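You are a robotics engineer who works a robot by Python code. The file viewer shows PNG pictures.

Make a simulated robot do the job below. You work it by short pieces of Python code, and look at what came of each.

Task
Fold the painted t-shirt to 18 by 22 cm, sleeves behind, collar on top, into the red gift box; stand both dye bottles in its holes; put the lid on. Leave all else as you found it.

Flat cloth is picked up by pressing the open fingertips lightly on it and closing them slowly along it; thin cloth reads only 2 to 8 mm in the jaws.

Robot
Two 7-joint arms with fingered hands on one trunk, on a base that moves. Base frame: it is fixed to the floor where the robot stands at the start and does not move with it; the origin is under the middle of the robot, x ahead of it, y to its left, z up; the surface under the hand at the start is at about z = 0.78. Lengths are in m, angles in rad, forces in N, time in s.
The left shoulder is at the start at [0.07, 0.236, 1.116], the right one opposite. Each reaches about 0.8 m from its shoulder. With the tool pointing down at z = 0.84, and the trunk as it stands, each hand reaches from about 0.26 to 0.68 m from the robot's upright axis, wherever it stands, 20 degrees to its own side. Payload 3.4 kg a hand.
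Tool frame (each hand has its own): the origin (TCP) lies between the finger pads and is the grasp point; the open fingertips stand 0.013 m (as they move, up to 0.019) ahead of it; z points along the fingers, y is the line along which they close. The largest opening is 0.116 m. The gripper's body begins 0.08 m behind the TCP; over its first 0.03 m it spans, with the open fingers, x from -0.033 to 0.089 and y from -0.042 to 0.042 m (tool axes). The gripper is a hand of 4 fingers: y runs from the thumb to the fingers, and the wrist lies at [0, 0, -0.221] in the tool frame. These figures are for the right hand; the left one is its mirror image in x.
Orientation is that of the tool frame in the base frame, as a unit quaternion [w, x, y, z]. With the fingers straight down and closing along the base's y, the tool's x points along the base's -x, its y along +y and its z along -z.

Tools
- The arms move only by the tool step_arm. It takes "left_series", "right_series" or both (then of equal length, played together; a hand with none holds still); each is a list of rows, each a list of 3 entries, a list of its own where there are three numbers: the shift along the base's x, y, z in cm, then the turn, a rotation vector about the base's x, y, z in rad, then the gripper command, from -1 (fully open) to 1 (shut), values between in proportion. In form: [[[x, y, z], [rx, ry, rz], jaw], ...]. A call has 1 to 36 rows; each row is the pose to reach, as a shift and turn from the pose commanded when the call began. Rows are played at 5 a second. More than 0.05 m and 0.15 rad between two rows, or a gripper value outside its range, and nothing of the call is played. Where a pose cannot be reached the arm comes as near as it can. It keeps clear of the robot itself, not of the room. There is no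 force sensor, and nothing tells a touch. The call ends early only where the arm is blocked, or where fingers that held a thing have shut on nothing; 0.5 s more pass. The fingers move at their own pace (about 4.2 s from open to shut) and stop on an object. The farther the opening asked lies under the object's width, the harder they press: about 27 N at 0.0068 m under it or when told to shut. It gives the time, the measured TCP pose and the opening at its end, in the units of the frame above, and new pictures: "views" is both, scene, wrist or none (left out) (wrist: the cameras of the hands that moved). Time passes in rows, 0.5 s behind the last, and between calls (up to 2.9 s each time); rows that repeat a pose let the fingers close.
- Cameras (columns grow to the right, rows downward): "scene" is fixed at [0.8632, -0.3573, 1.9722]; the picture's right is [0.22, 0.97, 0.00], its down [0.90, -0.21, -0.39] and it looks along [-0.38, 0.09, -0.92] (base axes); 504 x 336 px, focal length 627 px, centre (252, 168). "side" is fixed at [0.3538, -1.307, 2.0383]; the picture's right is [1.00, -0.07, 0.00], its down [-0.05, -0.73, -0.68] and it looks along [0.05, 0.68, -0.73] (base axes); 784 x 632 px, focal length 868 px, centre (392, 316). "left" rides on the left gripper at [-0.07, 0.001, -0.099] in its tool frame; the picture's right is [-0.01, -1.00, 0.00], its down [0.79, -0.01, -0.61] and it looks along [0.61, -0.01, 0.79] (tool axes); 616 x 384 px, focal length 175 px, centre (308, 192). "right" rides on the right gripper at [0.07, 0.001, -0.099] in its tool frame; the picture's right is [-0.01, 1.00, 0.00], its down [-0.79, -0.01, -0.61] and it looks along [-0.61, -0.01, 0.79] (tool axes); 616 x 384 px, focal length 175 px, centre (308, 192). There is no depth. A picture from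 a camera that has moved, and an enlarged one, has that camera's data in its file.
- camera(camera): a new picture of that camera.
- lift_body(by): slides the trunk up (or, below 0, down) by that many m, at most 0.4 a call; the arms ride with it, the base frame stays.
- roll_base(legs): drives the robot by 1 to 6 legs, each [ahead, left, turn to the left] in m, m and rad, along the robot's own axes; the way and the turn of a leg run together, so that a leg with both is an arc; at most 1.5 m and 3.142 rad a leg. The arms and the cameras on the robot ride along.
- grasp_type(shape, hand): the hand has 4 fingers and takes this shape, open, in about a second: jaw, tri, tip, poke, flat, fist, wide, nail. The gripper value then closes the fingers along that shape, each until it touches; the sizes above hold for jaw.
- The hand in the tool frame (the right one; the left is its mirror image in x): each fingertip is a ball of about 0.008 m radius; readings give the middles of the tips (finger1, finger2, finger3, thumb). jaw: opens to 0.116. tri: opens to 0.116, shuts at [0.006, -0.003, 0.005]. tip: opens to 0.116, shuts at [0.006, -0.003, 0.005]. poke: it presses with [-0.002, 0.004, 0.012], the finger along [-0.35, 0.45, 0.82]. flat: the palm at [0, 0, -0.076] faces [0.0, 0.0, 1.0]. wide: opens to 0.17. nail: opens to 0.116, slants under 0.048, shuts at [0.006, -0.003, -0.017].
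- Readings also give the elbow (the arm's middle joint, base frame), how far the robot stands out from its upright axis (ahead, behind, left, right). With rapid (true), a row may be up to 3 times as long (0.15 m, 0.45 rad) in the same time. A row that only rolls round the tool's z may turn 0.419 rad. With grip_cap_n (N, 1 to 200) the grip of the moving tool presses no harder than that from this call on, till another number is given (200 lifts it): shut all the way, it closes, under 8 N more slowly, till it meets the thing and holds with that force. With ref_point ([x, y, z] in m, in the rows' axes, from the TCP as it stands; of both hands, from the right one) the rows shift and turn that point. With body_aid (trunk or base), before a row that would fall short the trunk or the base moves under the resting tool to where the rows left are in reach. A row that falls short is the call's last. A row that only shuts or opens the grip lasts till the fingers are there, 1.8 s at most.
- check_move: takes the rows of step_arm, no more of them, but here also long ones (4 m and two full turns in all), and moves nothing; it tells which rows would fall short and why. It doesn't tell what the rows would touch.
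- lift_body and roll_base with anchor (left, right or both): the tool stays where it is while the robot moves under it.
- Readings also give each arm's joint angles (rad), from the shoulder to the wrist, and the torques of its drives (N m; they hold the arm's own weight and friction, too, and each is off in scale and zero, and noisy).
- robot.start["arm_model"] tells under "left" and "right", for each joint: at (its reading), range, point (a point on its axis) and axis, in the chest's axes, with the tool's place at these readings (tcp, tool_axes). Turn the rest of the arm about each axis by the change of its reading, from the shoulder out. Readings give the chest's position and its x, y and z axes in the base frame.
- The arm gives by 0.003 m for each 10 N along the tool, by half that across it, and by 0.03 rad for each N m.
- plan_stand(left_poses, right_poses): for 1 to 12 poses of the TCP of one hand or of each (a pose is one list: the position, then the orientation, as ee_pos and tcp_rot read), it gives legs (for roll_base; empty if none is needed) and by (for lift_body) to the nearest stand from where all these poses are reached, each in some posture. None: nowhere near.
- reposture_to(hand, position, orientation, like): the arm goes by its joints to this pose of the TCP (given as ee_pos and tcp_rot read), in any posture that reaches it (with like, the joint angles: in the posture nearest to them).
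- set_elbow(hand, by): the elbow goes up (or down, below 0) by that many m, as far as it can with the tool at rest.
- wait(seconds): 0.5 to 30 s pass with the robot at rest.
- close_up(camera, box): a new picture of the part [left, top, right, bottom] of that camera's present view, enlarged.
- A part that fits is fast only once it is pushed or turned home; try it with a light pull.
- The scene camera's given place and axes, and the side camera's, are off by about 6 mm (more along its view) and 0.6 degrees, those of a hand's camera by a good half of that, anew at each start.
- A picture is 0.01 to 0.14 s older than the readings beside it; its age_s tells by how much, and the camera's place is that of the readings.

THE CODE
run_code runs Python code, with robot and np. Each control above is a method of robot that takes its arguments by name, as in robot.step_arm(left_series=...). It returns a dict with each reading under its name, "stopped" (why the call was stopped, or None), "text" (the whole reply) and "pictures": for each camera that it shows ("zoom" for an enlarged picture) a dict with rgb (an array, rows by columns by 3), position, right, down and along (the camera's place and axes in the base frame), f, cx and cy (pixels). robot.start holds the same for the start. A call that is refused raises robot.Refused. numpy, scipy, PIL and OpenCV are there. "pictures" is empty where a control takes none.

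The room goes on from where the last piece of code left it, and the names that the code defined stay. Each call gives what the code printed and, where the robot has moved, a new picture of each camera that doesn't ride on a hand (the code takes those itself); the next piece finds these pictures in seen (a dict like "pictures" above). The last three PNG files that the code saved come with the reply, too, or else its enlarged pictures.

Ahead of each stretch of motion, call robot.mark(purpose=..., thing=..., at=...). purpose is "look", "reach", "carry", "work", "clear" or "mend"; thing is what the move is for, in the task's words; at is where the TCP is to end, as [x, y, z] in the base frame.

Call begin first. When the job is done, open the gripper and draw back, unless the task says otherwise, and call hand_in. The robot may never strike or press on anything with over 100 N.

Request:
begin()

```text
The code runs in /workdir/runs/start0.
clock: 0.0
left_ee_pos: [0.4744, -0.0052, 1.0275]
left_tcp_rot: [-0.001, 0.002, 1.0, 0.0]
left_gripper_width: 0.1158
left_shape: jaw
left_fingertips: [[-0.0188, 0.066, 0.0051], [0.0186, 0.0663, 0.0054], [0.0187, -0.0655, 0.0054], [-0.0184, -0.0654, 0.0045]]
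left_joint angles: [1.874, 0.197, -1.548, 1.347, -1.295, 1.714, -0.4]
left_joint torques: [12.83, 1.54, 5.86, -0.83, 0.04, 0.1, 0.03]
left_elbow: [0.331, 0.262, 1.199]
right_ee_pos: [0.3284, -0.3689, 0.9782]
right_tcp_rot: [-0.001, 0.0, 1.0, 0.001]
right_gripper_width: 0.1158
right_shape: jaw
right_fingertips: [[0.0191, 0.0659, 0.0047], [-0.0196, 0.0667, 0.0046], [-0.0186, -0.0655, 0.0049], [0.019, -0.0662, 0.0054]]
right_joint angles: [0.356, 2.166, -0.293, 2.257, -1.058, 1.319, 1.995]
right_joint torques: [3.77, 7.48, 6.81, -1.97, -0.07, -0.01, -0.04]
right_elbow: [0.045, -0.467, 1.263]
trunk travel left (down, up): [-0.623, 0.317]
robot x, y, heading: [-0.0013, 0.002, 0.005]
stands out: [0.57, 0.26, 0.32, 0.54]
chest position: [0.0025, -0.0015, 1.1159]
chest axes: [[1.0, 0.0, -0.0022], [0.0, 1.0, 0.0013], [0.0022, -0.0013, 1.0]]
at 0 s; pictures: scene, side
```

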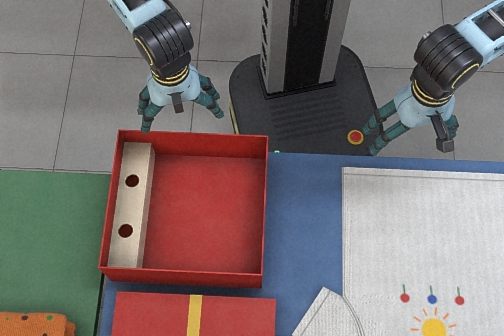

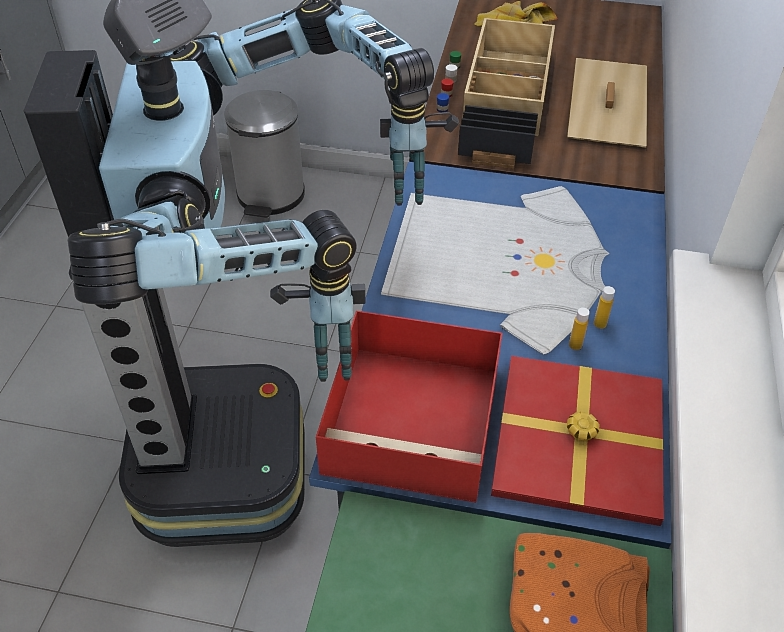

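```python
from PIL import Image
print(robot.start.keys())
def save(p,name,scale=1):
    im=Image.fromarray(np.asarray(p['rgb']).astype(np.uint8))
    if scale!=1: im=im.resize((int(im.width*scale),int(im.height*scale)),Image.LANCZOS)
    im.save(name)
P0=robot.start['pictures']
for k,v in P0.items():
    print(k,{a:b for a,b in v.items() if a!='rgb'})
l=robot.camera(camera='left'); r=robot.camera(camera='right')
print(l['text'])
for x in (l,r):
  for k,v in x['pictures'].items():
    print(k,{a:b for a,b in v.items() if a!='rgb'})
save(l['pictures']['left'],'l.png',2);save(r['pictures']['right'],'r.png',2)
z=robot.close_up(camera='side',box=[360,160,680,380])
print(z['text'])
save(z['pictures']['zoom'],'z.png')
print({a:b for a,b in z['pictures']['zoom'].items() if a!='rgb'}, z['pictures']['zoom']['rgb'].shape)
print(robot.start['arm_model'])
```

```text
dict_keys(['stopped', 'text', 'clock', 'left_ee_pos', 'left_tcp_rot', 'left_gripper_width', 'left_shape', 'left_fingertips', 'left_joint angles', 'left_joint torques', 'left_elbow', 'right_ee_pos', 'right_tcp_rot', 'right_gripper_width', 'right_shape', 'right_fingertips', 'right_joint angles', 'right_joint torques', 'right_elbow', 'trunk travel left (down, up)', 'robot x, y, heading', 'stands out', 'chest position', 'chest axes', 'pictures', 'arm_model'])
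scene {'position': array([ 0.8632, -0.3573,  1.9722]), 'right': array([0.2246, 0.9745, 0.    ]), 'down': array([ 0.8978, -0.2069, -0.3887]), 'along': array([-0.3788,  0.0873, -0.9214]), 'f': 627.0, 'cx': 252.0, 'cy': 168.0, 'age_s': 0.027}
right {'position': array([ 0.2582, -0.3675,  1.0777]), 'right': array([0.0093, 1.    , 0.0013]), 'down': array([ 0.7966, -0.0081,  0.6044]), 'along': array([ 0.6044, -0.0046, -0.7966]), 'f': 174.9, 'cx': 308.0, 'cy': 192.0, 'age_s': 0.015}
left {'position': array([ 0.5439, -0.0051,  1.1257]), 'right': array([ 5.8e-03, -1.0e+00, -7.0e-04]), 'down': array([-0.7929, -0.0051,  0.6094]), 'along': array([-0.6093, -0.0031, -0.7929]), 'f': 174.9, 'cx': 308.0, 'cy': 192.0, 'age_s': 0.027}
side {'position': array([ 0.3538, -1.307 ,  2.0383]), 'right': array([ 0.9977, -0.068 ,  0.    ]), 'down': array([-0.0498, -0.7301, -0.6816]), 'along': array([ 0.0464,  0.68  , -0.7318]), 'f': 868.2, 'cx': 392.0, 'cy': 316.0, 'age_s': 0.037}
taken
left {'position': array([ 0.5439, -0.0051,  1.1257]), 'right': array([ 5.8e-03, -1.0e+00, -7.0e-04]), 'down': array([-0.7929, -0.0051,  0.6094]), 'along': array([-0.6093, -0.0031, -0.7929]), 'f': 174.9, 'cx': 308.0, 'cy': 192.0, 'age_s': 0.027}
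right {'position': array([ 0.2582, -0.3675,  1.0777]), 'right': array([0.0093, 1.    , 0.0013]), 'down': array([ 0.7966, -0.0081,  0.6044]), 'along': array([ 0.6044, -0.0046, -0.7966]), 'f': 174.9, 'cx': 308.0, 'cy': 192.0, 'age_s': 0.015}
2.45 times; it has an f, cx and cy of its own
{'position': array([ 0.3538, -1.307 ,  2.0383]), 'right': array([ 0.9977, -0.068 ,  0.    ]), 'down': array([-0.0498, -0.7301, -0.6816]), 'along': array([ 0.0464,  0.68  , -0.7318]), 'f': 2127.1, 'cx': 78.4, 'cy': 428.7, 'age_s': 0.037} (632, 784, 3)
{'left': {'at': [1.87501, 0.1974, -1.54758, 1.34774, -1.29573, 1.71479, -0.39985], 'range': [[-1.15192, 2.96706], [-0.40143, 2.56563], [-2.56563, 2.56563], [0.03491, 2.51327], [-2.86234, 2.86234], [-2.00713, 2.00713], [-3.00197, 3.00197]], 'point': [[0.0675, 0.1707, 0.0], [0.0675, 0.2376, -0.0001], [0.1442, 0.2537, 0.0242], [0.3284, 0.2632, 0.0831], [0.3905, 0.1863, 0.1051], [0.4694, -0.002, 0.1352], [0.4695, -0.0021, 0.0802]], 'axis': [[0.0, -1.0, 0.0013], [-0.3017, 0.0013, 0.9534], [-0.9349, -0.1965, -0.2956], [0.306, -0.0241, -0.9517], [-0.3823, 0.9124, -0.146], [0.9223, 0.3866, 0.0013], [-0.0022, 0.0019, 1.0]], 'slides': [False, False, False, False, False, False, False], 'tcp': [0.4699, -0.0024, -0.0862], 'tool_axes': [[-1.0, 0.0029, -0.0022], [0.0029, 1.0, -0.0019], [0.0022, -0.0019, -1.0]]}, 'right': {'at': [0.3557, 2.1656, -0.29391, 2.25601, -1.05784, 1.31912, 1.99456], 'range': [[-1.15192, 2.96706], [-0.40143, 2.56563], [-2.56563, 2.56563], [0.03491, 2.51327], [-2.86234, 2.86234], [-2.00713, 2.00713], [-3.00197, 3.00197]], 'point': [[0.0675, -0.1677, 0.0005], [0.0675, -0.2346, 0.0006], [0.0514, -0.3025, 0.0437], [0.0419, -0.4656, 0.1476], [0.1412, -0.4482, 0.1373], [0.3235, -0.3661, 0.0863], [0.3236, -0.3661, 0.0313]], 'axis': [[0.0, -1.0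, 0.0013], [-0.9366, -0.0005, -0.3504], [-0.1963, -0.8275, 0.526], [-0.0063, 0.5375, 0.8432], [0.8834, 0.3981, -0.2472], [-0.4113, 0.9115, -0.0021], [0.0026, -0.0011, -1.0]], 'slides': [False, False, False, False, False, False, False], 'tcp': [0.324, -0.3663, -0.1352], 'tool_axes': [[-1.0, -0.0001, -0.0026], [-0.0001, 1.0, -0.0011], [0.0026, -0.0011, -1.0]]}}
at 0 s; pictures: l.png, r.png, z.png
```

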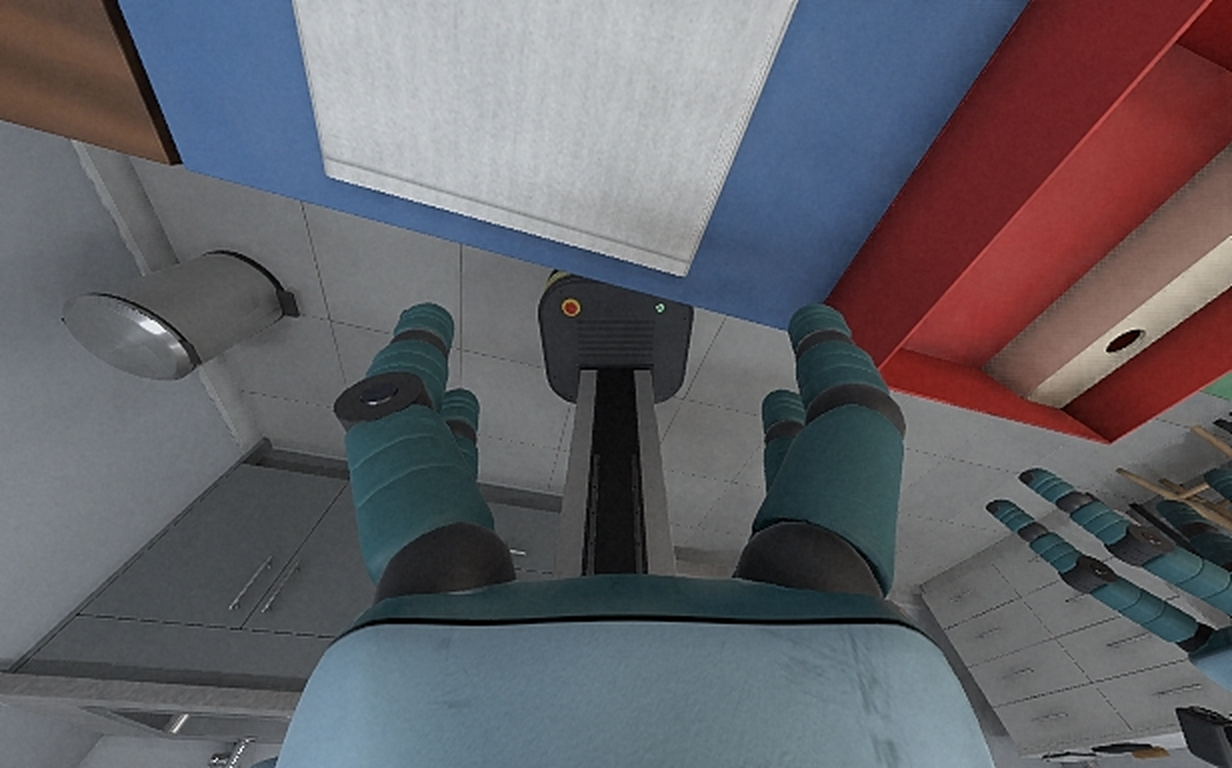

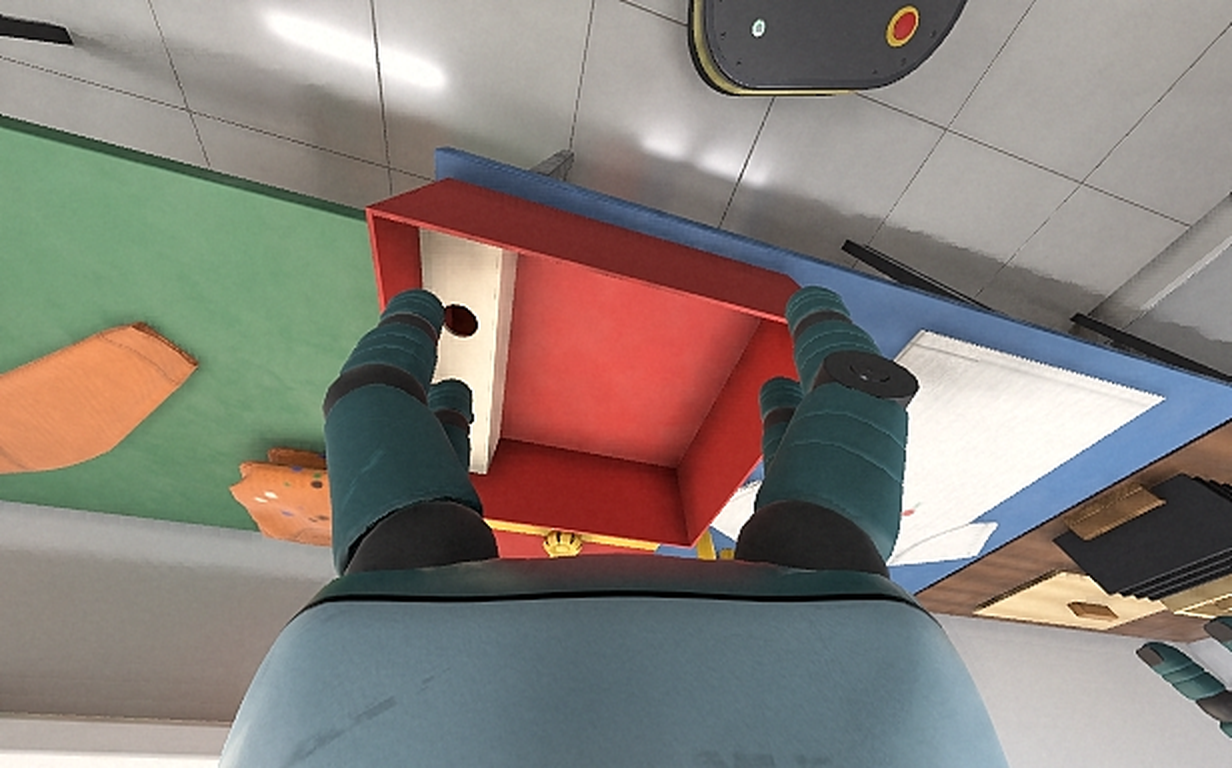

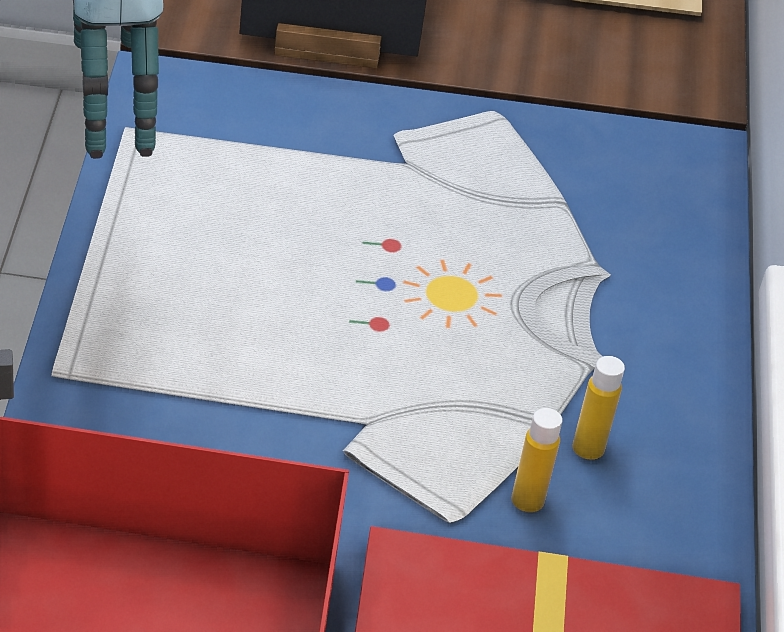

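```python
def zoom(cam,box,name):
    z=robot.close_up(camera=cam,box=box)['pictures']['zoom']; save(z,name); return z
def ray(p,u,v):
    d=np.array(p['along'])+np.array(p['right'])*(u-p['cx'])/p['f']+np.array(p['down'])*(v-p['cy'])/p['f']
    return np.array(p['position']),d/np.linalg.norm(d)
def onz(p,u,v,z=0.78):
    o,d=ray(p,u,v); return o+d*(z-o[2])/d[2]
def proj(p,X):
    X=np.array(X,float)-p['position']; a=X@p['along']
    return np.array([p['cx']+p['f']*(X@p['right'])/a,p['cy']+p['f']*(X@p['down'])/a]).T
def tri(*obs):
    A=np.zeros((3,3));b=np.zeros(3)
    for p,u,v in obs:
        o,d=ray(p,u,v);M=np.eye(3)-np.outer(d,d);A+=M;b+=M@o
    X=np.linalg.solve(A,b)
    return X,[np.round(proj(p,X)-[u,v],1) for p,u,v in obs]
np.set_printoptions(precision=4,suppress=True)
Z1=z['pictures']['zoom']
L0=l['pictures']['left'];R0=r['pictures']['right']
Z2=zoom('side',[300,290,690,550],'z2.png')
Z3=zoom('scene',[80,110,300,336],'z3.png')
Z4=zoom('scene',[270,140,504,336],'z4.png')
for Z in (Z2,Z3,Z4): print(Z['f'],Z['cx'],Z['cy'],Z['rgb'].shape)
```

```text
1745.3 184.9 106.9 (632, 784, 3)
932.2 344.2 86.2 (336, 504, 3)
1074.8 72.0 48.0 (336, 504, 3)
at 0 s; pictures: z2.png, z3.png, z4.png
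```

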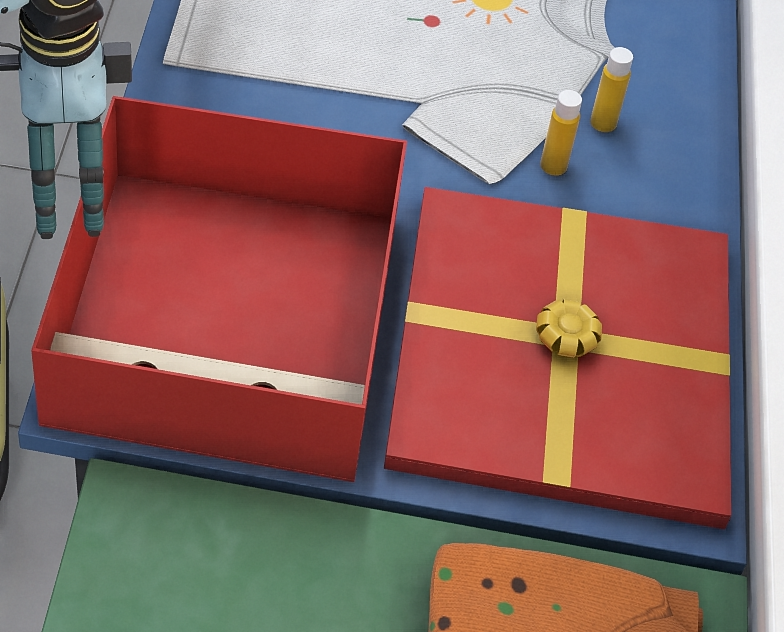

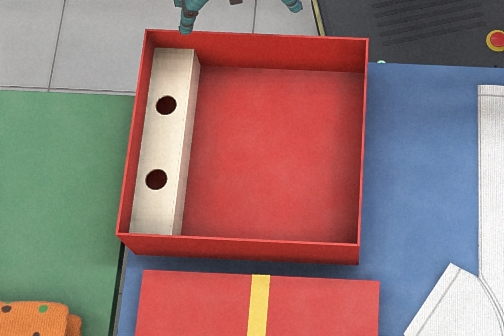

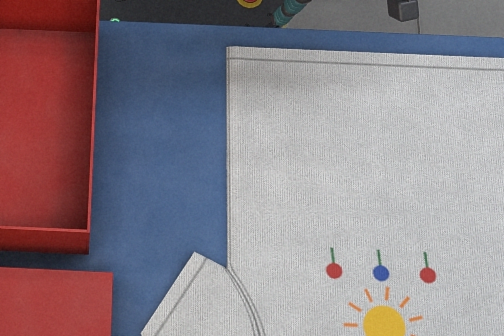

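```python
pts=dict(hemL=(124,128),hemR=(52,375),pitL=(407,163),cuffL1=(394,133),cuffL2=(499,111),shL=(566,203),neckL=(610,274),neckR=(598,357),shR=(555,420),pitR=(367,423),cuffR1=(344,452),cuffR2=(453,521),sun=(452,293),flB=(386,284),flR=(379,324),flL=(391,245),collarF=(512,303))
for k,(u,v) in pts.items(): print(k,onz(Z1,u,v,0.782))
print('hemR',tri((Z1,52,375),(Z4,227,46),(L0,685/2,276/2),(R0,921/2,330/2)))
print('hemR',tri((Z1,52,375),(Z4,227,46)))
print('hemL',tri((Z1,124,128),(L0,327/2,177/2),(R0,1165/2,399/2)))
print('flB',tri((Z1,386,284),(Z4,381,273)))
print('flR',tri((Z1,379,324),(Z4,334,270)))
print('flL',tri((Z1,391,245),(Z4,428,275)))
print('cuffR1',tri((Z1,344,452),(Z4,194,252)))
print('box top')
print(tri((Z2,113,97),(Z3,368,38)))
print(tri((Z2,406,141),(Z3,359,244),(R0,696/2,545/2)))
print(tri((Z2,364,406),(Z3,116,234)))
print(tri((Z2,33,349),(Z3,146,29),(R0,366/2,208/2),(L0,1110/2,442/2)))
print('lid')
print(tri((Z2,425,187),(Z3,379,281)))
print(tri((Z2,386,456),(Z3,144,269)))
print('hole',tri((Z3,166,104),(R0,460/2,319/2),(L0,1125/2,340/2)))
```

```text
hemL [0.5017 0.2386 0.782 ]
hemR [ 0.4158 -0.0776  0.782 ]
pitL [0.7555 0.1708 0.782 ]
cuffL1 [0.7509 0.2143 0.782 ]
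cuffL2 [0.8546 0.2397 0.782 ]
shL [0.8879 0.1063 0.782 ]
neckL [0.9051 0.0117 0.782 ]
neckR [ 0.871  -0.0876  0.782 ]
shR [ 0.8193 -0.1563  0.782 ]
pitR [ 0.6669 -0.1492  0.782 ]
cuffR1 [ 0.6434 -0.1794  0.782 ]
cuffR2 [ 0.7167 -0.257   0.782 ]
sun [ 0.7641 -0.0027  0.782 ]
flB [0.7095 0.0124 0.782 ]
flR [ 0.6954 -0.0362  0.782 ]
flL [0.7222 0.0615 0.782 ]
collarF [ 0.8129 -0.0184  0.782 ]
hemR (array([ 0.4173, -0.0723,  0.7816]), [array([ 1.5, -4.3]), array([-7.1,  4.9]), array([-1.2, -0.4]), array([ 4.2, -1.9])])
hemR (array([ 0.4129, -0.0618,  0.7699]), [array([-4.3, -3.1]), array([-1. ,  3.6])])
hemL (array([0.5036, 0.234 , 0.7858]), [array([ 2.6, -0.1]), array([ 1.9, -1.7]), array([ 4.6, -0.9])])
flB (array([0.7129, 0.0319, 0.7648]), [array([-1.9, -1. ]), array([-0.4,  1.7])])
flR (array([ 0.6981, -0.0187,  0.7662]), [array([-2. , -1.1]), array([-0.4,  1.7])])
flL (array([0.7264, 0.0831, 0.7634]), [array([-1.5, -0.9]), array([-0.3,  1.4])])
cuffR1 (array([ 0.6443, -0.1668,  0.7698]), [array([-2.5, -1.4]), array([-0.5,  2.1])])
box top
(array([ 0.3593, -0.2107,  0.8805]), [array([-3.7, -2.7]), array([-0.9,  3.2])])
(array([ 0.6191, -0.2853,  0.8841]), [array([-1.5, -3.1]), array([-1.8,  2.1]), array([ 0.1, -0.7])])
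(array([ 0.5427, -0.5616,  0.8855]), [array([-2.1, -1.1]), array([-0.5,  1.5])])
(array([ 0.2889, -0.49  ,  0.889 ]), [array([ 1.2, -4. ]), array([-1.8,  5.2]), array([-1.4, -3.5]), array([-1.5,  1.7])])
lid
(array([ 0.6492, -0.2633,  0.7896]), [array([-1.6, -0.8]), array([-0.4,  1.3])])
(array([ 0.5688, -0.5507,  0.7928]), [array([-2.8, -1.4]), array([-0.7,  2. ])])
hole (array([ 0.3754, -0.4832,  0.8418]), [array([0. , 3.3]), array([ 0.5, -0. ]), array([-0.9,  2.4])])
at 0 s; pictures: none, as the robot has not moved
```

```python
Z5=zoom('side',[350,90,490,210],'z5.png')
Z6=zoom('side',[260,270,400,390],'z6.png')
Z7=zoom('side',[530,260,660,365],'z7.png')
from scipy.spatial.transform import Rotation as Rot
def q2R(q): return Rot.from_quat([q[1],q[2],q[3],q[0]]).as_matrix()
def R2q(R):
    q=Rot.from_matrix(R).as_quat(); return [q[3],q[0],q[1],q[2]]
S=robot.start
def tips(S,h): return np.array(S[h+'_ee_pos'])+np.array(S[h+'_fingertips'])@q2R(S[h+'_tcp_rot']).T
print(tips(S,'left'),proj(Z5,tips(S,'left')))
print(tips(S,'right'),proj(Z6,tips(S,'right')))
print(proj(P0['scene'],tips(S,'left')),proj(P0['scene'],tips(S,'right')))
```

```text
[[ 0.4935  0.0607  1.0224]
 [ 0.4561  0.0612  1.0221]
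 [ 0.4554 -0.0706  1.0221]
 [ 0.4925 -0.0707  1.023 ]] [[370.5902 338.2152]
 [268.9693 342.1702]
 [294.3379 571.295 ]
 [400.754  564.8873]]
[[ 0.3093 -0.303   0.9737]
 [ 0.348  -0.3022  0.9737]
 [ 0.347  -0.4344  0.9731]
 [ 0.3094 -0.4351  0.9727]] [[365.5461 226.1408]
 [486.6888 218.2612]
 [498.189  539.6776]
 [372.8916 549.0102]]
[[445.3458 138.6418]
 [438.0497 119.289 ]
 [363.6126 134.642 ]
 [370.198  154.0602]] [[212.4971 101.461 ]
 [217.2841 119.9461]
 [144.011  134.5599]
 [140.3201 116.3342]]
at 0 s; pictures: z5.png, z6.png, z7.png
```

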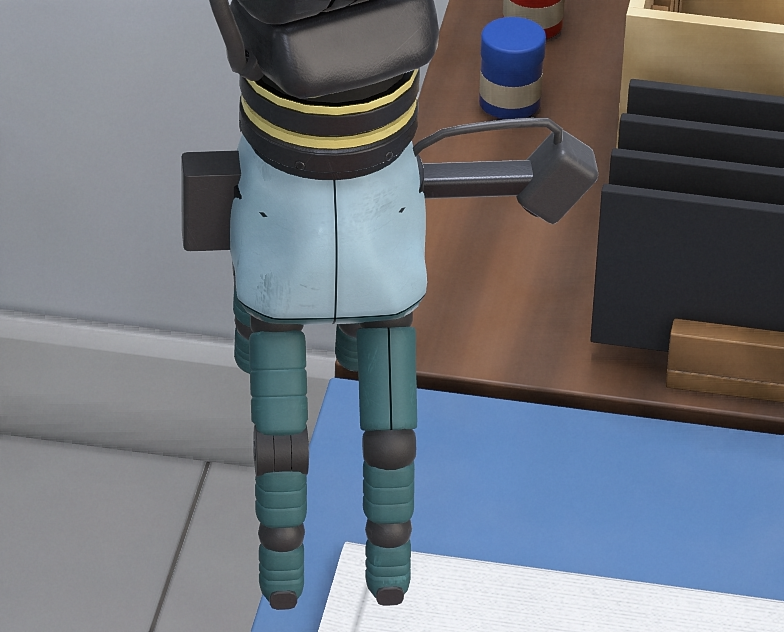

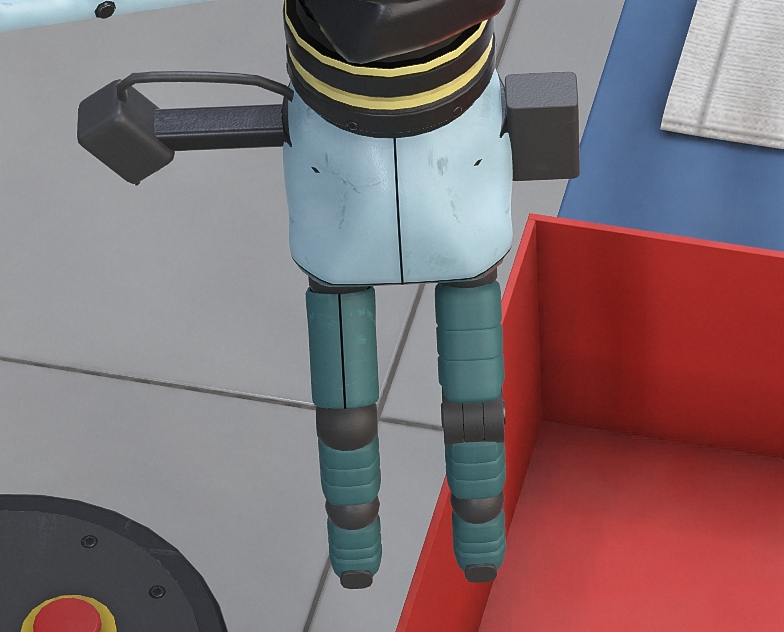

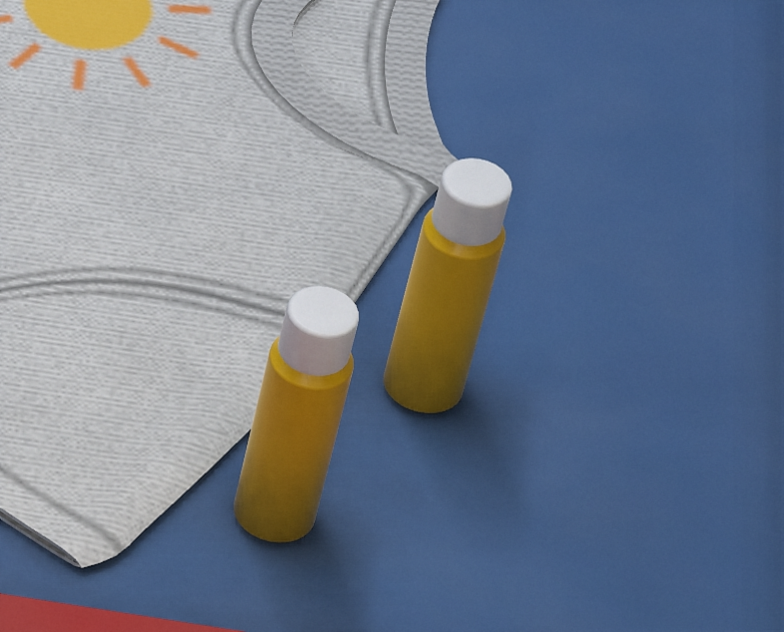

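```python
Z8=zoom('scene',[120,60,250,147],'z8.png'); save(Z8,'z8.png',2)
Z9=zoom('scene',[335,90,485,190],'z9.png'); save(Z9,'z9.png',2)
Z10=zoom('side',[420,0,680,200],'z10.png')
print(proj(Z8,tips(S,'right'))*2,proj(Z9,tips(S,'left'))*2)
```

```text
[[716.4765 320.2475]
 [753.4518 463.0275]
 [187.4843 575.906 ]
 [158.9752 435.1289]] [[741.4718 326.9151]
 [692.4421 196.8653]
 [192.2293 300.0367]
 [236.4832 430.5256]]
at 0 s; pictures: z8.png, z9.png, z10.png
```

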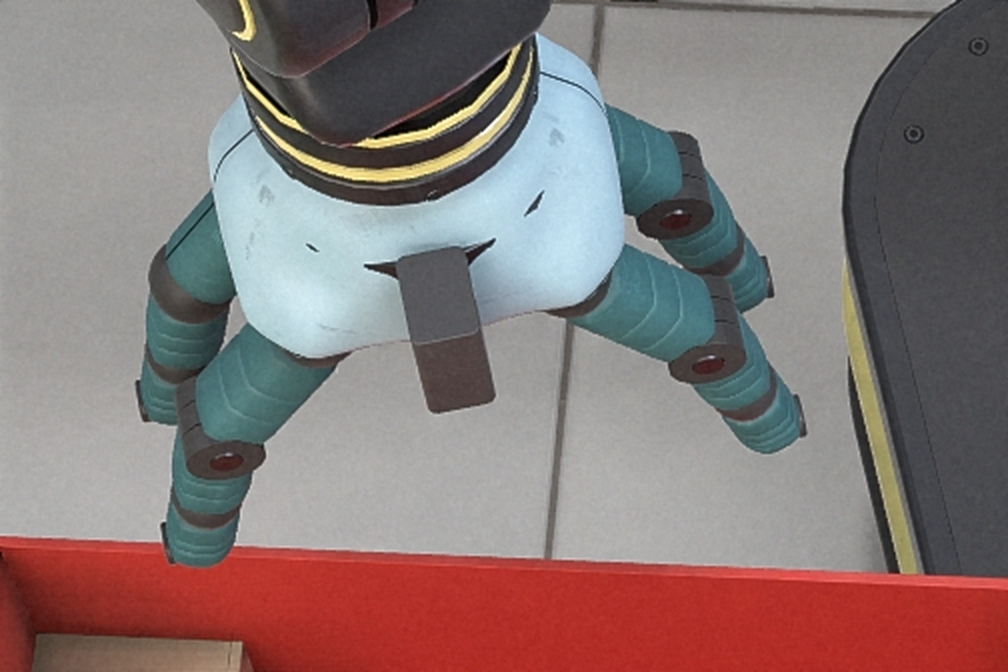

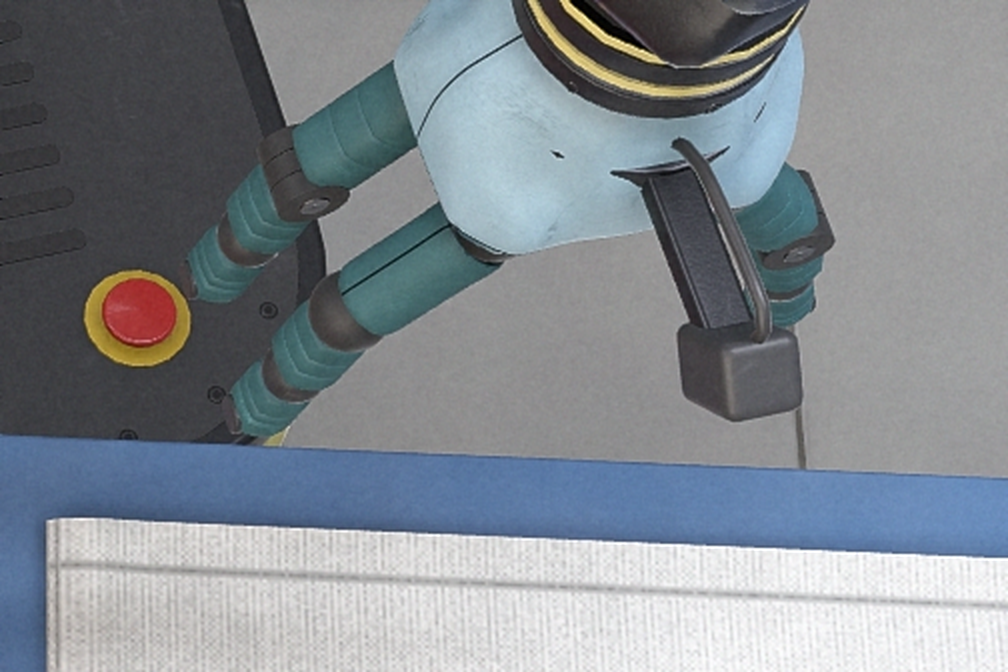

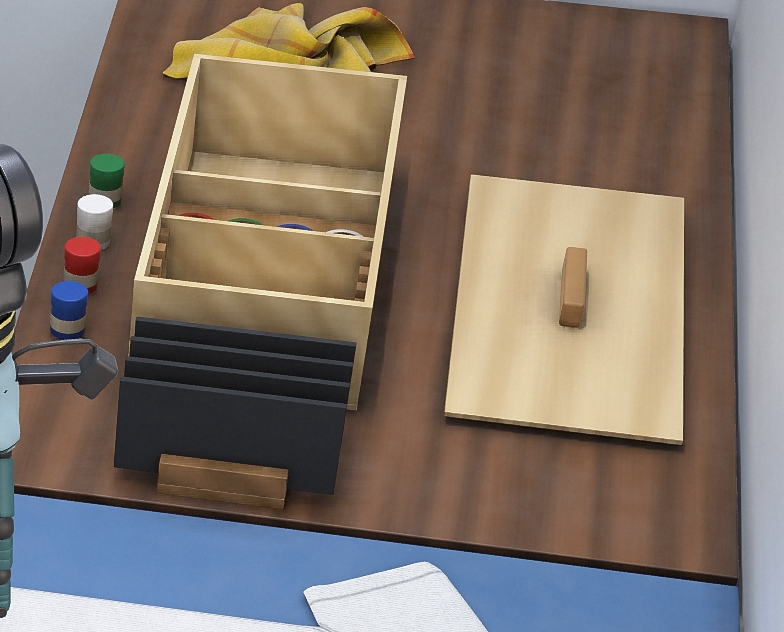

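```python
from scipy.optimize import least_squares
CORR={k:np.zeros(6) for k in ('scene','side','left','right')}
def cor(p,cam,c=None):
    c=CORR[cam] if c is None else c
    M=np.array([p['right'],p['down'],p['along']]).T
    U,_,Vt=np.linalg.svd(M);M=U@Vt
    M2=M@Rot.from_rotvec(c[3:]).as_matrix()
    q=dict(p);q['position']=np.array(p['position'])+M@c[:3];q['right'],q['down'],q['along']=M2.T
    return q
tl,tr=tips(S,'left'),tips(S,'right')
KNOWN=[('side',Z5,282,580,tl[2],3),('side',Z5,388,576,tl[3],3),('side',Z6,355,560,tr[3],3),('side',Z6,479,553,tr[2],3),
('scene',Z8,742/2,281/2,tr[0],2.5),('scene',Z8,768/2,422/2,tr[1],2.5),('scene',Z8,200/2,535/2,tr[2],2.5),('scene',Z8,168/2,394/2,tr[3],2.5),
('scene',Z9,215/2,275/2,tl[2],2.5),('scene',Z9,259/2,406/2,tl[3],2.5),('scene',Z9,786/2,298/2,tl[0],3)]
TIES={'hemR':[('side',Z1,52,375,1.5),('scene',Z4,227,46,1),('left',L0,685/2,276/2,.7),('right',R0,921/2,330/2,.7)],
'hemL':[('side',Z1,124,128,1.5),('left',L0,327/2,177/2,.7),('right',R0,1165/2,399/2,1)],
'flB':[('side',Z1,386,284,1),('scene',Z4,381,273,.7)],'flR':[('side',Z1,379,324,1),('scene',Z4,334,270,.7),('right',R0,908/2,512/2,1)],'flL':[('side',Z1,391,245,1),('scene',Z4,428,275,.7)],
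'cuffR1':[('side',Z1,344,452,1.5),('scene',Z4,194,252,1)],
'bNL':[('side',Z6,529,214,2),('scene',Z3,368,38,1)],
'bFL':[('side',Z2,406,141,1),('scene',Z3,359,244,1),('right',R0,696/2,545/2,1)],
'bFR':[('side',Z2,364,406,1),('scene',Z3,116,234,1)],
'bNR':[('side',Z2,33,349,1),('scene',Z3,146,29,1),('right',R0,366/2,208/2,.7),('left',L0,1110/2,442/2,1)],
'lNL':[('side',Z2,425,187,1),('scene',Z3,379,281,1)],'lNR':[('side',Z2,386,456,1),('scene',Z3,144,269,1)],
'hole1':[('scene',Z3,166,104,.7),('right',R0,460/2,319/2,.7),('left',L0,1125/2,340/2,.7)],
'tNL':[('side',Z5,331,378,3),('left',L0,183/2,165/2,1)],
'tNR':[('side',Z2,19,433,1.5),('right',R0,436/2,148/2,1.5)]}
def BA(KNOWN,TIES,extra=None):
    names=list(TIES);cams=list(CORR)
    x0=np.concatenate([np.zeros(24)]+[tri(*[(p,u,v) for c,p,u,v,s in TIES[n]])[0] for n in names])
    def res(x):
        C={c:x[6*i:6*i+6] for i,c in enumerate(cams)};X={n:x[24+3*i:27+3*i] for i,n in enumerate(names)}
        r=[]
        for c in cams:
            k=1 if c in('scene','side') else .55
            r+=list(C[c]/(k*np.array([.004,.004,.008,.007,.007,.007])))
        for c,p,u,v,Xk,s in KNOWN: r+=list((proj(cor(p,c,C[c]),Xk)-[u,v])/s)
        for n in names:
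            for c,p,u,v,s in TIES[n]: r+=list((proj(cor(p,c,C[c]),X[n])-[u,v])/s)
        if extra: r+=extra(X)
        return np.array(r)
    s=least_squares(res,x0,loss='soft_l1',x_scale=0.001)
    for i,c in enumerate(cams): CORR[c]=s.x[6*i:6*i+6]
    return {n:s.x[24+3*i:27+3*i] for i,n in enumerate(names)},s
def ex(X):
    r=[]
    for g,s in ((['hemR','hemL','flB','flR','flL','cuffR1'],.002),(['bNL','bFL','bFR','bNR'],.001),(['lNL','lNR'],.001)):
        zz=np.array([X[n][2] for n in g]);r+=list((zz-zz.mean())/s)
    return r
X,s=BA(KNOWN,TIES,ex)
for k,v in CORR.items():print(k,v)
for k,v in X.items():print(k,v)
print(np.round(s.fun,1))
Za=zoom('side',[490,305,570,369],'za.png');Zb=zoom('side',[370,250,450,314],'zb.png');Zc=zoom('side',[550,230,630,294],'zc.png')
```

```text
scene [ 0.0017  0.0001  0.0128 -0.0068 -0.0054 -0.005 ]
side [ 0.0006 -0.0003  0.0036  0.0023  0.0029 -0.0035]
left [-0.0008 -0.0012 -0.0049  0.0014 -0.0035  0.003 ]
right [ 0.      0.0025 -0.003   0.0003  0.005  -0.003 ]
hemR [ 0.421  -0.0731  0.7835]
hemL [0.507  0.2427 0.784 ]
flB [0.7155 0.0189 0.7831]
flR [ 0.7012 -0.0302  0.7838]
flL [0.7285 0.0683 0.7829]
cuffR1 [ 0.649  -0.1741  0.7834]
bNL [ 0.3676 -0.2172  0.8899]
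bFL [ 0.6237 -0.2875  0.8895]
bFR [ 0.5493 -0.561   0.8902]
bNR [ 0.2933 -0.4908  0.8901]
lNL [ 0.654  -0.2678  0.8006]
lNR [ 0.5756 -0.551   0.8002]
hole1 [ 0.3795 -0.4865  0.8396]
tNL [0.5129 0.3688 0.7773]
tNR [ 0.275  -0.4959  0.7783]
[  0.4   0.    1.6  -1.   -0.8  -0.7   0.1  -0.1   0.4   0.3   0.4  -0.5
  -0.4  -0.5  -1.1   0.4  -0.9   0.8   0.    1.1  -0.7   0.1   1.3  -0.8
  -0.1   0.6   0.1  -0.1   0.2   0.1   0.8  -0.5  -1.6  -0.4   0.6   0.3
  -0.4   0.    0.4  -0.3   0.9  -0.7   0.9  -0.4  -1.5   0.6  -0.4  -0.2
  -0.8   0.6  -0.1  -0.6   0.7  -0.1  -0.1   0.2   0.2  -0.9   0.8  -0.7
  -0.   -0.2  -0.1   0.    0.   -0.5  -0.   -0.  -29.   -4.7   0.3  -0.
  -0.   -0.3  -0.2  -0.1  -0.1   0.2   0.   -0.   -0.1  -0.1  -0.8  -0.4
   0.2   0.5  -2.2   1.2   0.2   0.4   0.5  -0.4  -0.4   0.4  -0.1  -0.
   0.4   0.2   0.3   0.4   0.    0.3   0.3  -0.1  -0.1  -0.3  -0.4   0.2
   0.3   0.2  -0.7   0.3  -0.3   0.3   0.4   0.4  -0.4   0.7  -0.2   0.
   0.    0.2   0.    0.3  -0.2   0.2  -0.3  -0.   -0.1  -0.4   0.3   0.2
   0.2  -0.2]
at 0 s; pictures: za.png, zb.png, zc.png
```

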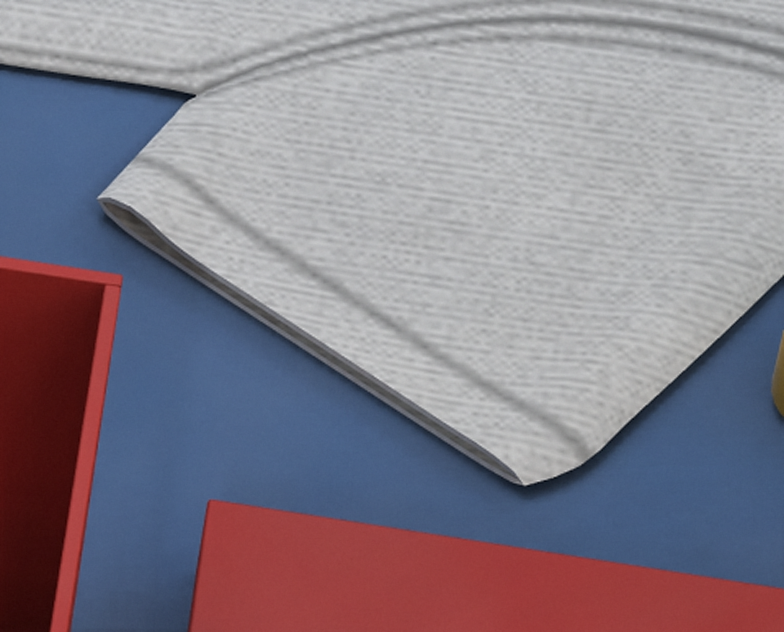

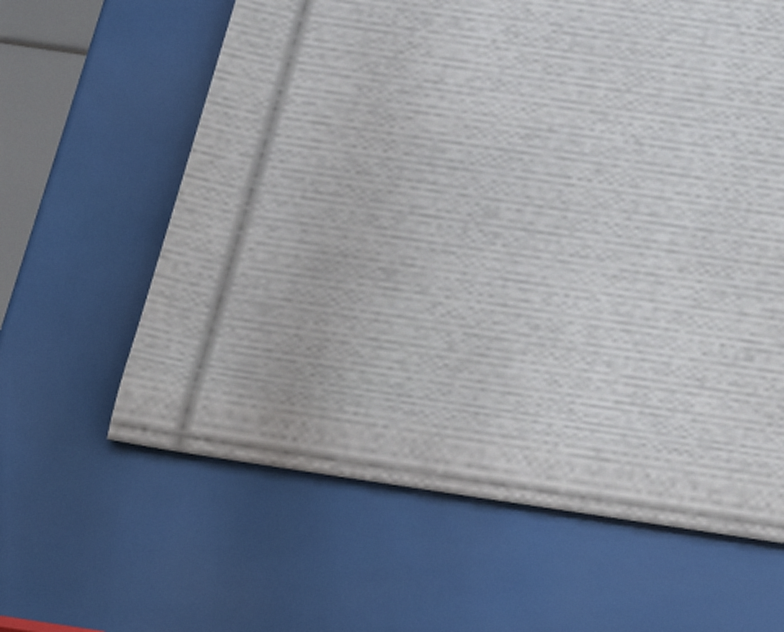

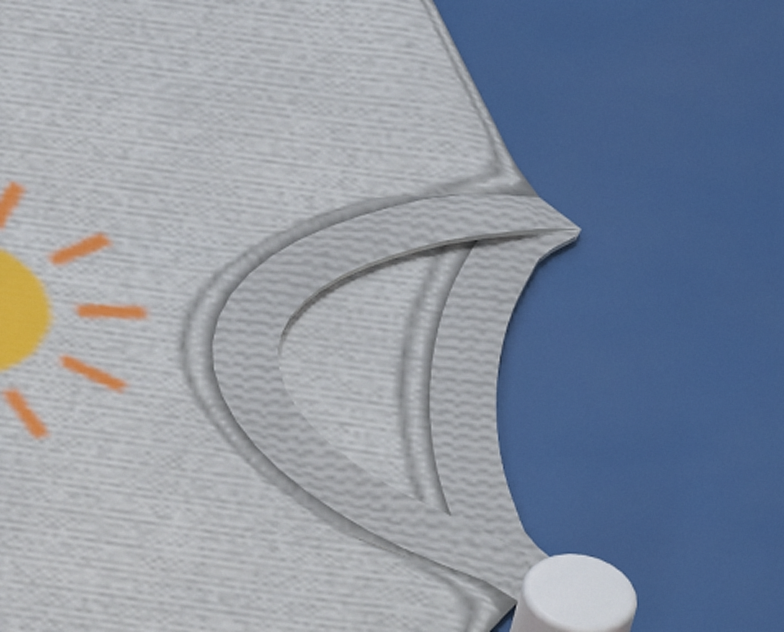

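```python
TIES['flR']=TIES['flR'][:2];TIES['flL'].append(('right',R0,908/2,512/2,1))
X,s=BA(KNOWN,TIES,ex)
for k,v in CORR.items():print(k,v)
for k,v in X.items():print(k,v)
W={k:onz(cor(Z1,'side'),u,v,0.783) for k,(u,v) in pts.items()}
H=(W['hemL']+W['hemR'])/2; d=(W['pitL']+W['pitR'])/2-H; e=W['hemL']-W['hemR']
print(np.degrees(np.arctan2(d[1],d[0])),np.degrees(np.arctan2(e[1],e[0]))-90)
PHI=(np.arctan2(d[1],d[0])+np.arctan2(e[1],e[0])-np.pi/2)/2
A=np.array([np.cos(PHI),np.sin(PHI),0]);B=np.array([-np.sin(PHI),np.cos(PHI),0]);O=np.array([H[0],H[1],0])
def ab(p): p=np.array(p,float)-O; return np.array([p@A,p@B,p[...,2]]).T
def xyz(a,b,z): return O+a*A+b*B+np.array([0,0,z])
print('PHI',PHI,O)
for k in W: print(k,ab(W[k]))
for k in X: print(k,ab(X[k]))
cR=cor(R0,'right');cL=cor(L0,'left');cS=cor(P0['side'],'side');cC=cor(P0['scene'],'scene')
for n,(u,v) in dict(leg1=(846,246),leg2=(1076,320),leg0=(568,153),legG=(70,35)).items(): print(n,ab(onz(cR,u/2,v/2,0)))
print('bot',ab(onz(cor(Z7,'side'),275,512,.78)),ab(onz(cor(Z7,'side'),425,383,.78)))
print('wall',ab(onz(cS,664,192,.78)),ab(onz(cS,671,540,.78)))
print('estop',tri((cS,268,390),(cC,355,137),(cR,903/2,26/2),(cL,571/2,308/2)))
for u,v in [(304,440),(210,543),(122,470),(200,367),(290,510)]: print(onz(cS,u,v,.2))
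for u,v in [(790,97),(690,30),(850,92),(965,0)]: print(onz(cR,u/2,v/2,.2))
print('robot',ab([0,0,0]))
# top view
import cv2
def topview(p,a0=-.1,a1=.62,b0=-.68,b1=.36,z=.783,res=.001,name='top.png',grid=True):
    aa,bb=np.meshgrid(np.arange(a1,a0,-res),np.arange(b1,b0,-res),indexing='ij')
    Pw=O+aa[...,None]*A+bb[...,None]*B+np.array([0,0,z])
    uv=proj(p,Pw.reshape(-1,3)).reshape(aa.shape+(2,)).astype(np.float32)
    im=cv2.remap(np.ascontiguousarray(p['rgb']).astype(np.uint8),uv[...,0]-.5,uv[...,1]-.5,cv2.INTER_CUBIC)
    if grid:
        ov=im.copy()
        for a in np.arange(np.ceil(a0/.05)*.05,a1,.05):
            y=int(round((a1-a)/res));cv2.line(ov,(0,y),(im.shape[1],y),(0,255,0),1);cv2.putText(im,'%.2f'%a,(2,y-2),0,.4,(255,255,0),1);cv2.putText(ov,'%.2f'%a,(2,y-2),0,.4,(255,255,0),1)
        for b in np.arange(np.ceil(b0/.05)*.05,b1,.05):
            x=int(round((b1-b)/res));cv2.line(ov,(x,0),(x,im.shape[0]),(0,255,0),1);cv2.putText(im,'%.2f'%b,(x+2,12),0,.4,(255,255,0),1);cv2.putText(ov,'%.2f'%b,(x+2,12),0,.4,(255,255,0),1)
        im=cv2.addWeighted(im,.7,ov,.3,0)
    if name: Image.fromarray(im).save(name)
    return im
Zw=zoom('side',[300,150,700,550],'zw.png')
topview(cor(Zw,'side'));
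```

```text
scene [ 0.0016  0.0002  0.0128 -0.0067 -0.0053 -0.0049]
side [ 0.0011 -0.0003  0.0036  0.0023  0.0025 -0.003 ]
left [-0.0009 -0.0011 -0.0051  0.0014 -0.0035  0.0029]
right [ 0.0002  0.0023 -0.0035 -0.0011  0.0052 -0.0032]
hemR [ 0.421  -0.073   0.7835]
hemL [0.5069 0.2431 0.7839]
flB [0.7154 0.019  0.7828]
flR [ 0.7011 -0.03    0.783 ]
flL [0.7284 0.0683 0.7827]
cuffR1 [ 0.6489 -0.174   0.7832]
bNL [ 0.3676 -0.2172  0.8899]
bFL [ 0.6237 -0.2876  0.8895]
bFR [ 0.5492 -0.5611  0.8902]
bNR [ 0.2932 -0.4908  0.8902]
lNL [ 0.6539 -0.2678  0.8004]
lNR [ 0.5755 -0.551   0.8001]
hole1 [ 0.3795 -0.4864  0.8397]
tNL [0.5129 0.3699 0.7765]
tNR [ 0.2749 -0.4959  0.7783]
-15.189285328027594 -15.134596306655936
PHI -0.26462578825513394 [0.4643 0.0856 0.    ]
hemL [-0.0001  0.1644  0.783 ]
hemR [ 0.0001 -0.1644  0.783 ]
pitL [0.2626 0.1666 0.783 ]
cuffL1 [0.2468 0.2074 0.783 ]
cuffL2 [0.3403 0.2598 0.783 ]
shL [0.4076 0.1394 0.783 ]
neckL [0.4489 0.0524 0.783 ]
neckR [ 0.442  -0.0529  0.783 ]
shR [ 0.4101 -0.1331  0.783 ]
pitR [ 0.261  -0.1668  0.783 ]
cuffR1 [ 0.2463 -0.2023  0.783 ]
cuffR2 [ 0.3374 -0.2578  0.783 ]
sun [0.3165 0.0009 0.783 ]
flB [0.2598 0.0009 0.783 ]
flR [ 0.2589 -0.0499  0.783 ]
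flL [0.2591 0.0519 0.783 ]
collarF [ 0.3678 -0.0014  0.783 ]
hemR [-0.0004 -0.1644  0.7835]
hemL [-0.0001  0.1631  0.7839]
flB [0.2598 0.0013 0.7828]
flR [ 0.2588 -0.0497  0.783 ]
flL [0.2594 0.0524 0.7827]
cuffR1 [ 0.246  -0.2024  0.7832]
bNL [-0.0142 -0.3176  0.8899]
bFL [ 0.2514 -0.3186  0.8895]
bFR [ 0.251  -0.602   0.8902]
bNR [-0.0144 -0.6011  0.8902]
lNL [ 0.2754 -0.2915  0.8004]
lNR [ 0.2738 -0.5854  0.8001]
hole1 [ 0.0678 -0.5743  0.8397]
tNL [-0.0274  0.2871  0.7765]
tNR [-0.0307 -0.6108  0.7783]
leg1 [0.0354 0.2569 0.    ]
leg2 [0.0438 1.1784 0.    ]
leg0 [ 0.02   -0.5889  0.    ]
legG [ 0.0881 -1.6861  0.    ]
bot [ 0.3937 -0.2215  0.78  ] [ 0.4388 -0.1552  0.78  ]
wall [0.5673 0.289  0.78  ] [ 0.5657 -0.6087  0.78  ]
estop (array([0.1354, 0.119 , 0.2507]), [array([ 0.4, -0. ]), array([-0.2, -0.3]), array([ 0.2, -0.5]), array([-0.1, -0.2])])
[ 0.2247 -0.0092  0.2   ]
[ 0.0072 -0.2849  0.2   ]
[-0.2254 -0.07    0.2   ]
[-0.0602  0.2517  0.2   ]
[ 0.1916 -0.2099  0.2   ]
[ 0.2265 -0.0243  0.2   ]
[ 0.133  -0.2313  0.2   ]
[0.2194 0.0901 0.2   ]
[0.0976 0.2402 0.2   ]
robot [-0.4258 -0.2041  0.    ]
at 0 s; pictures: zw.png, top.png
```

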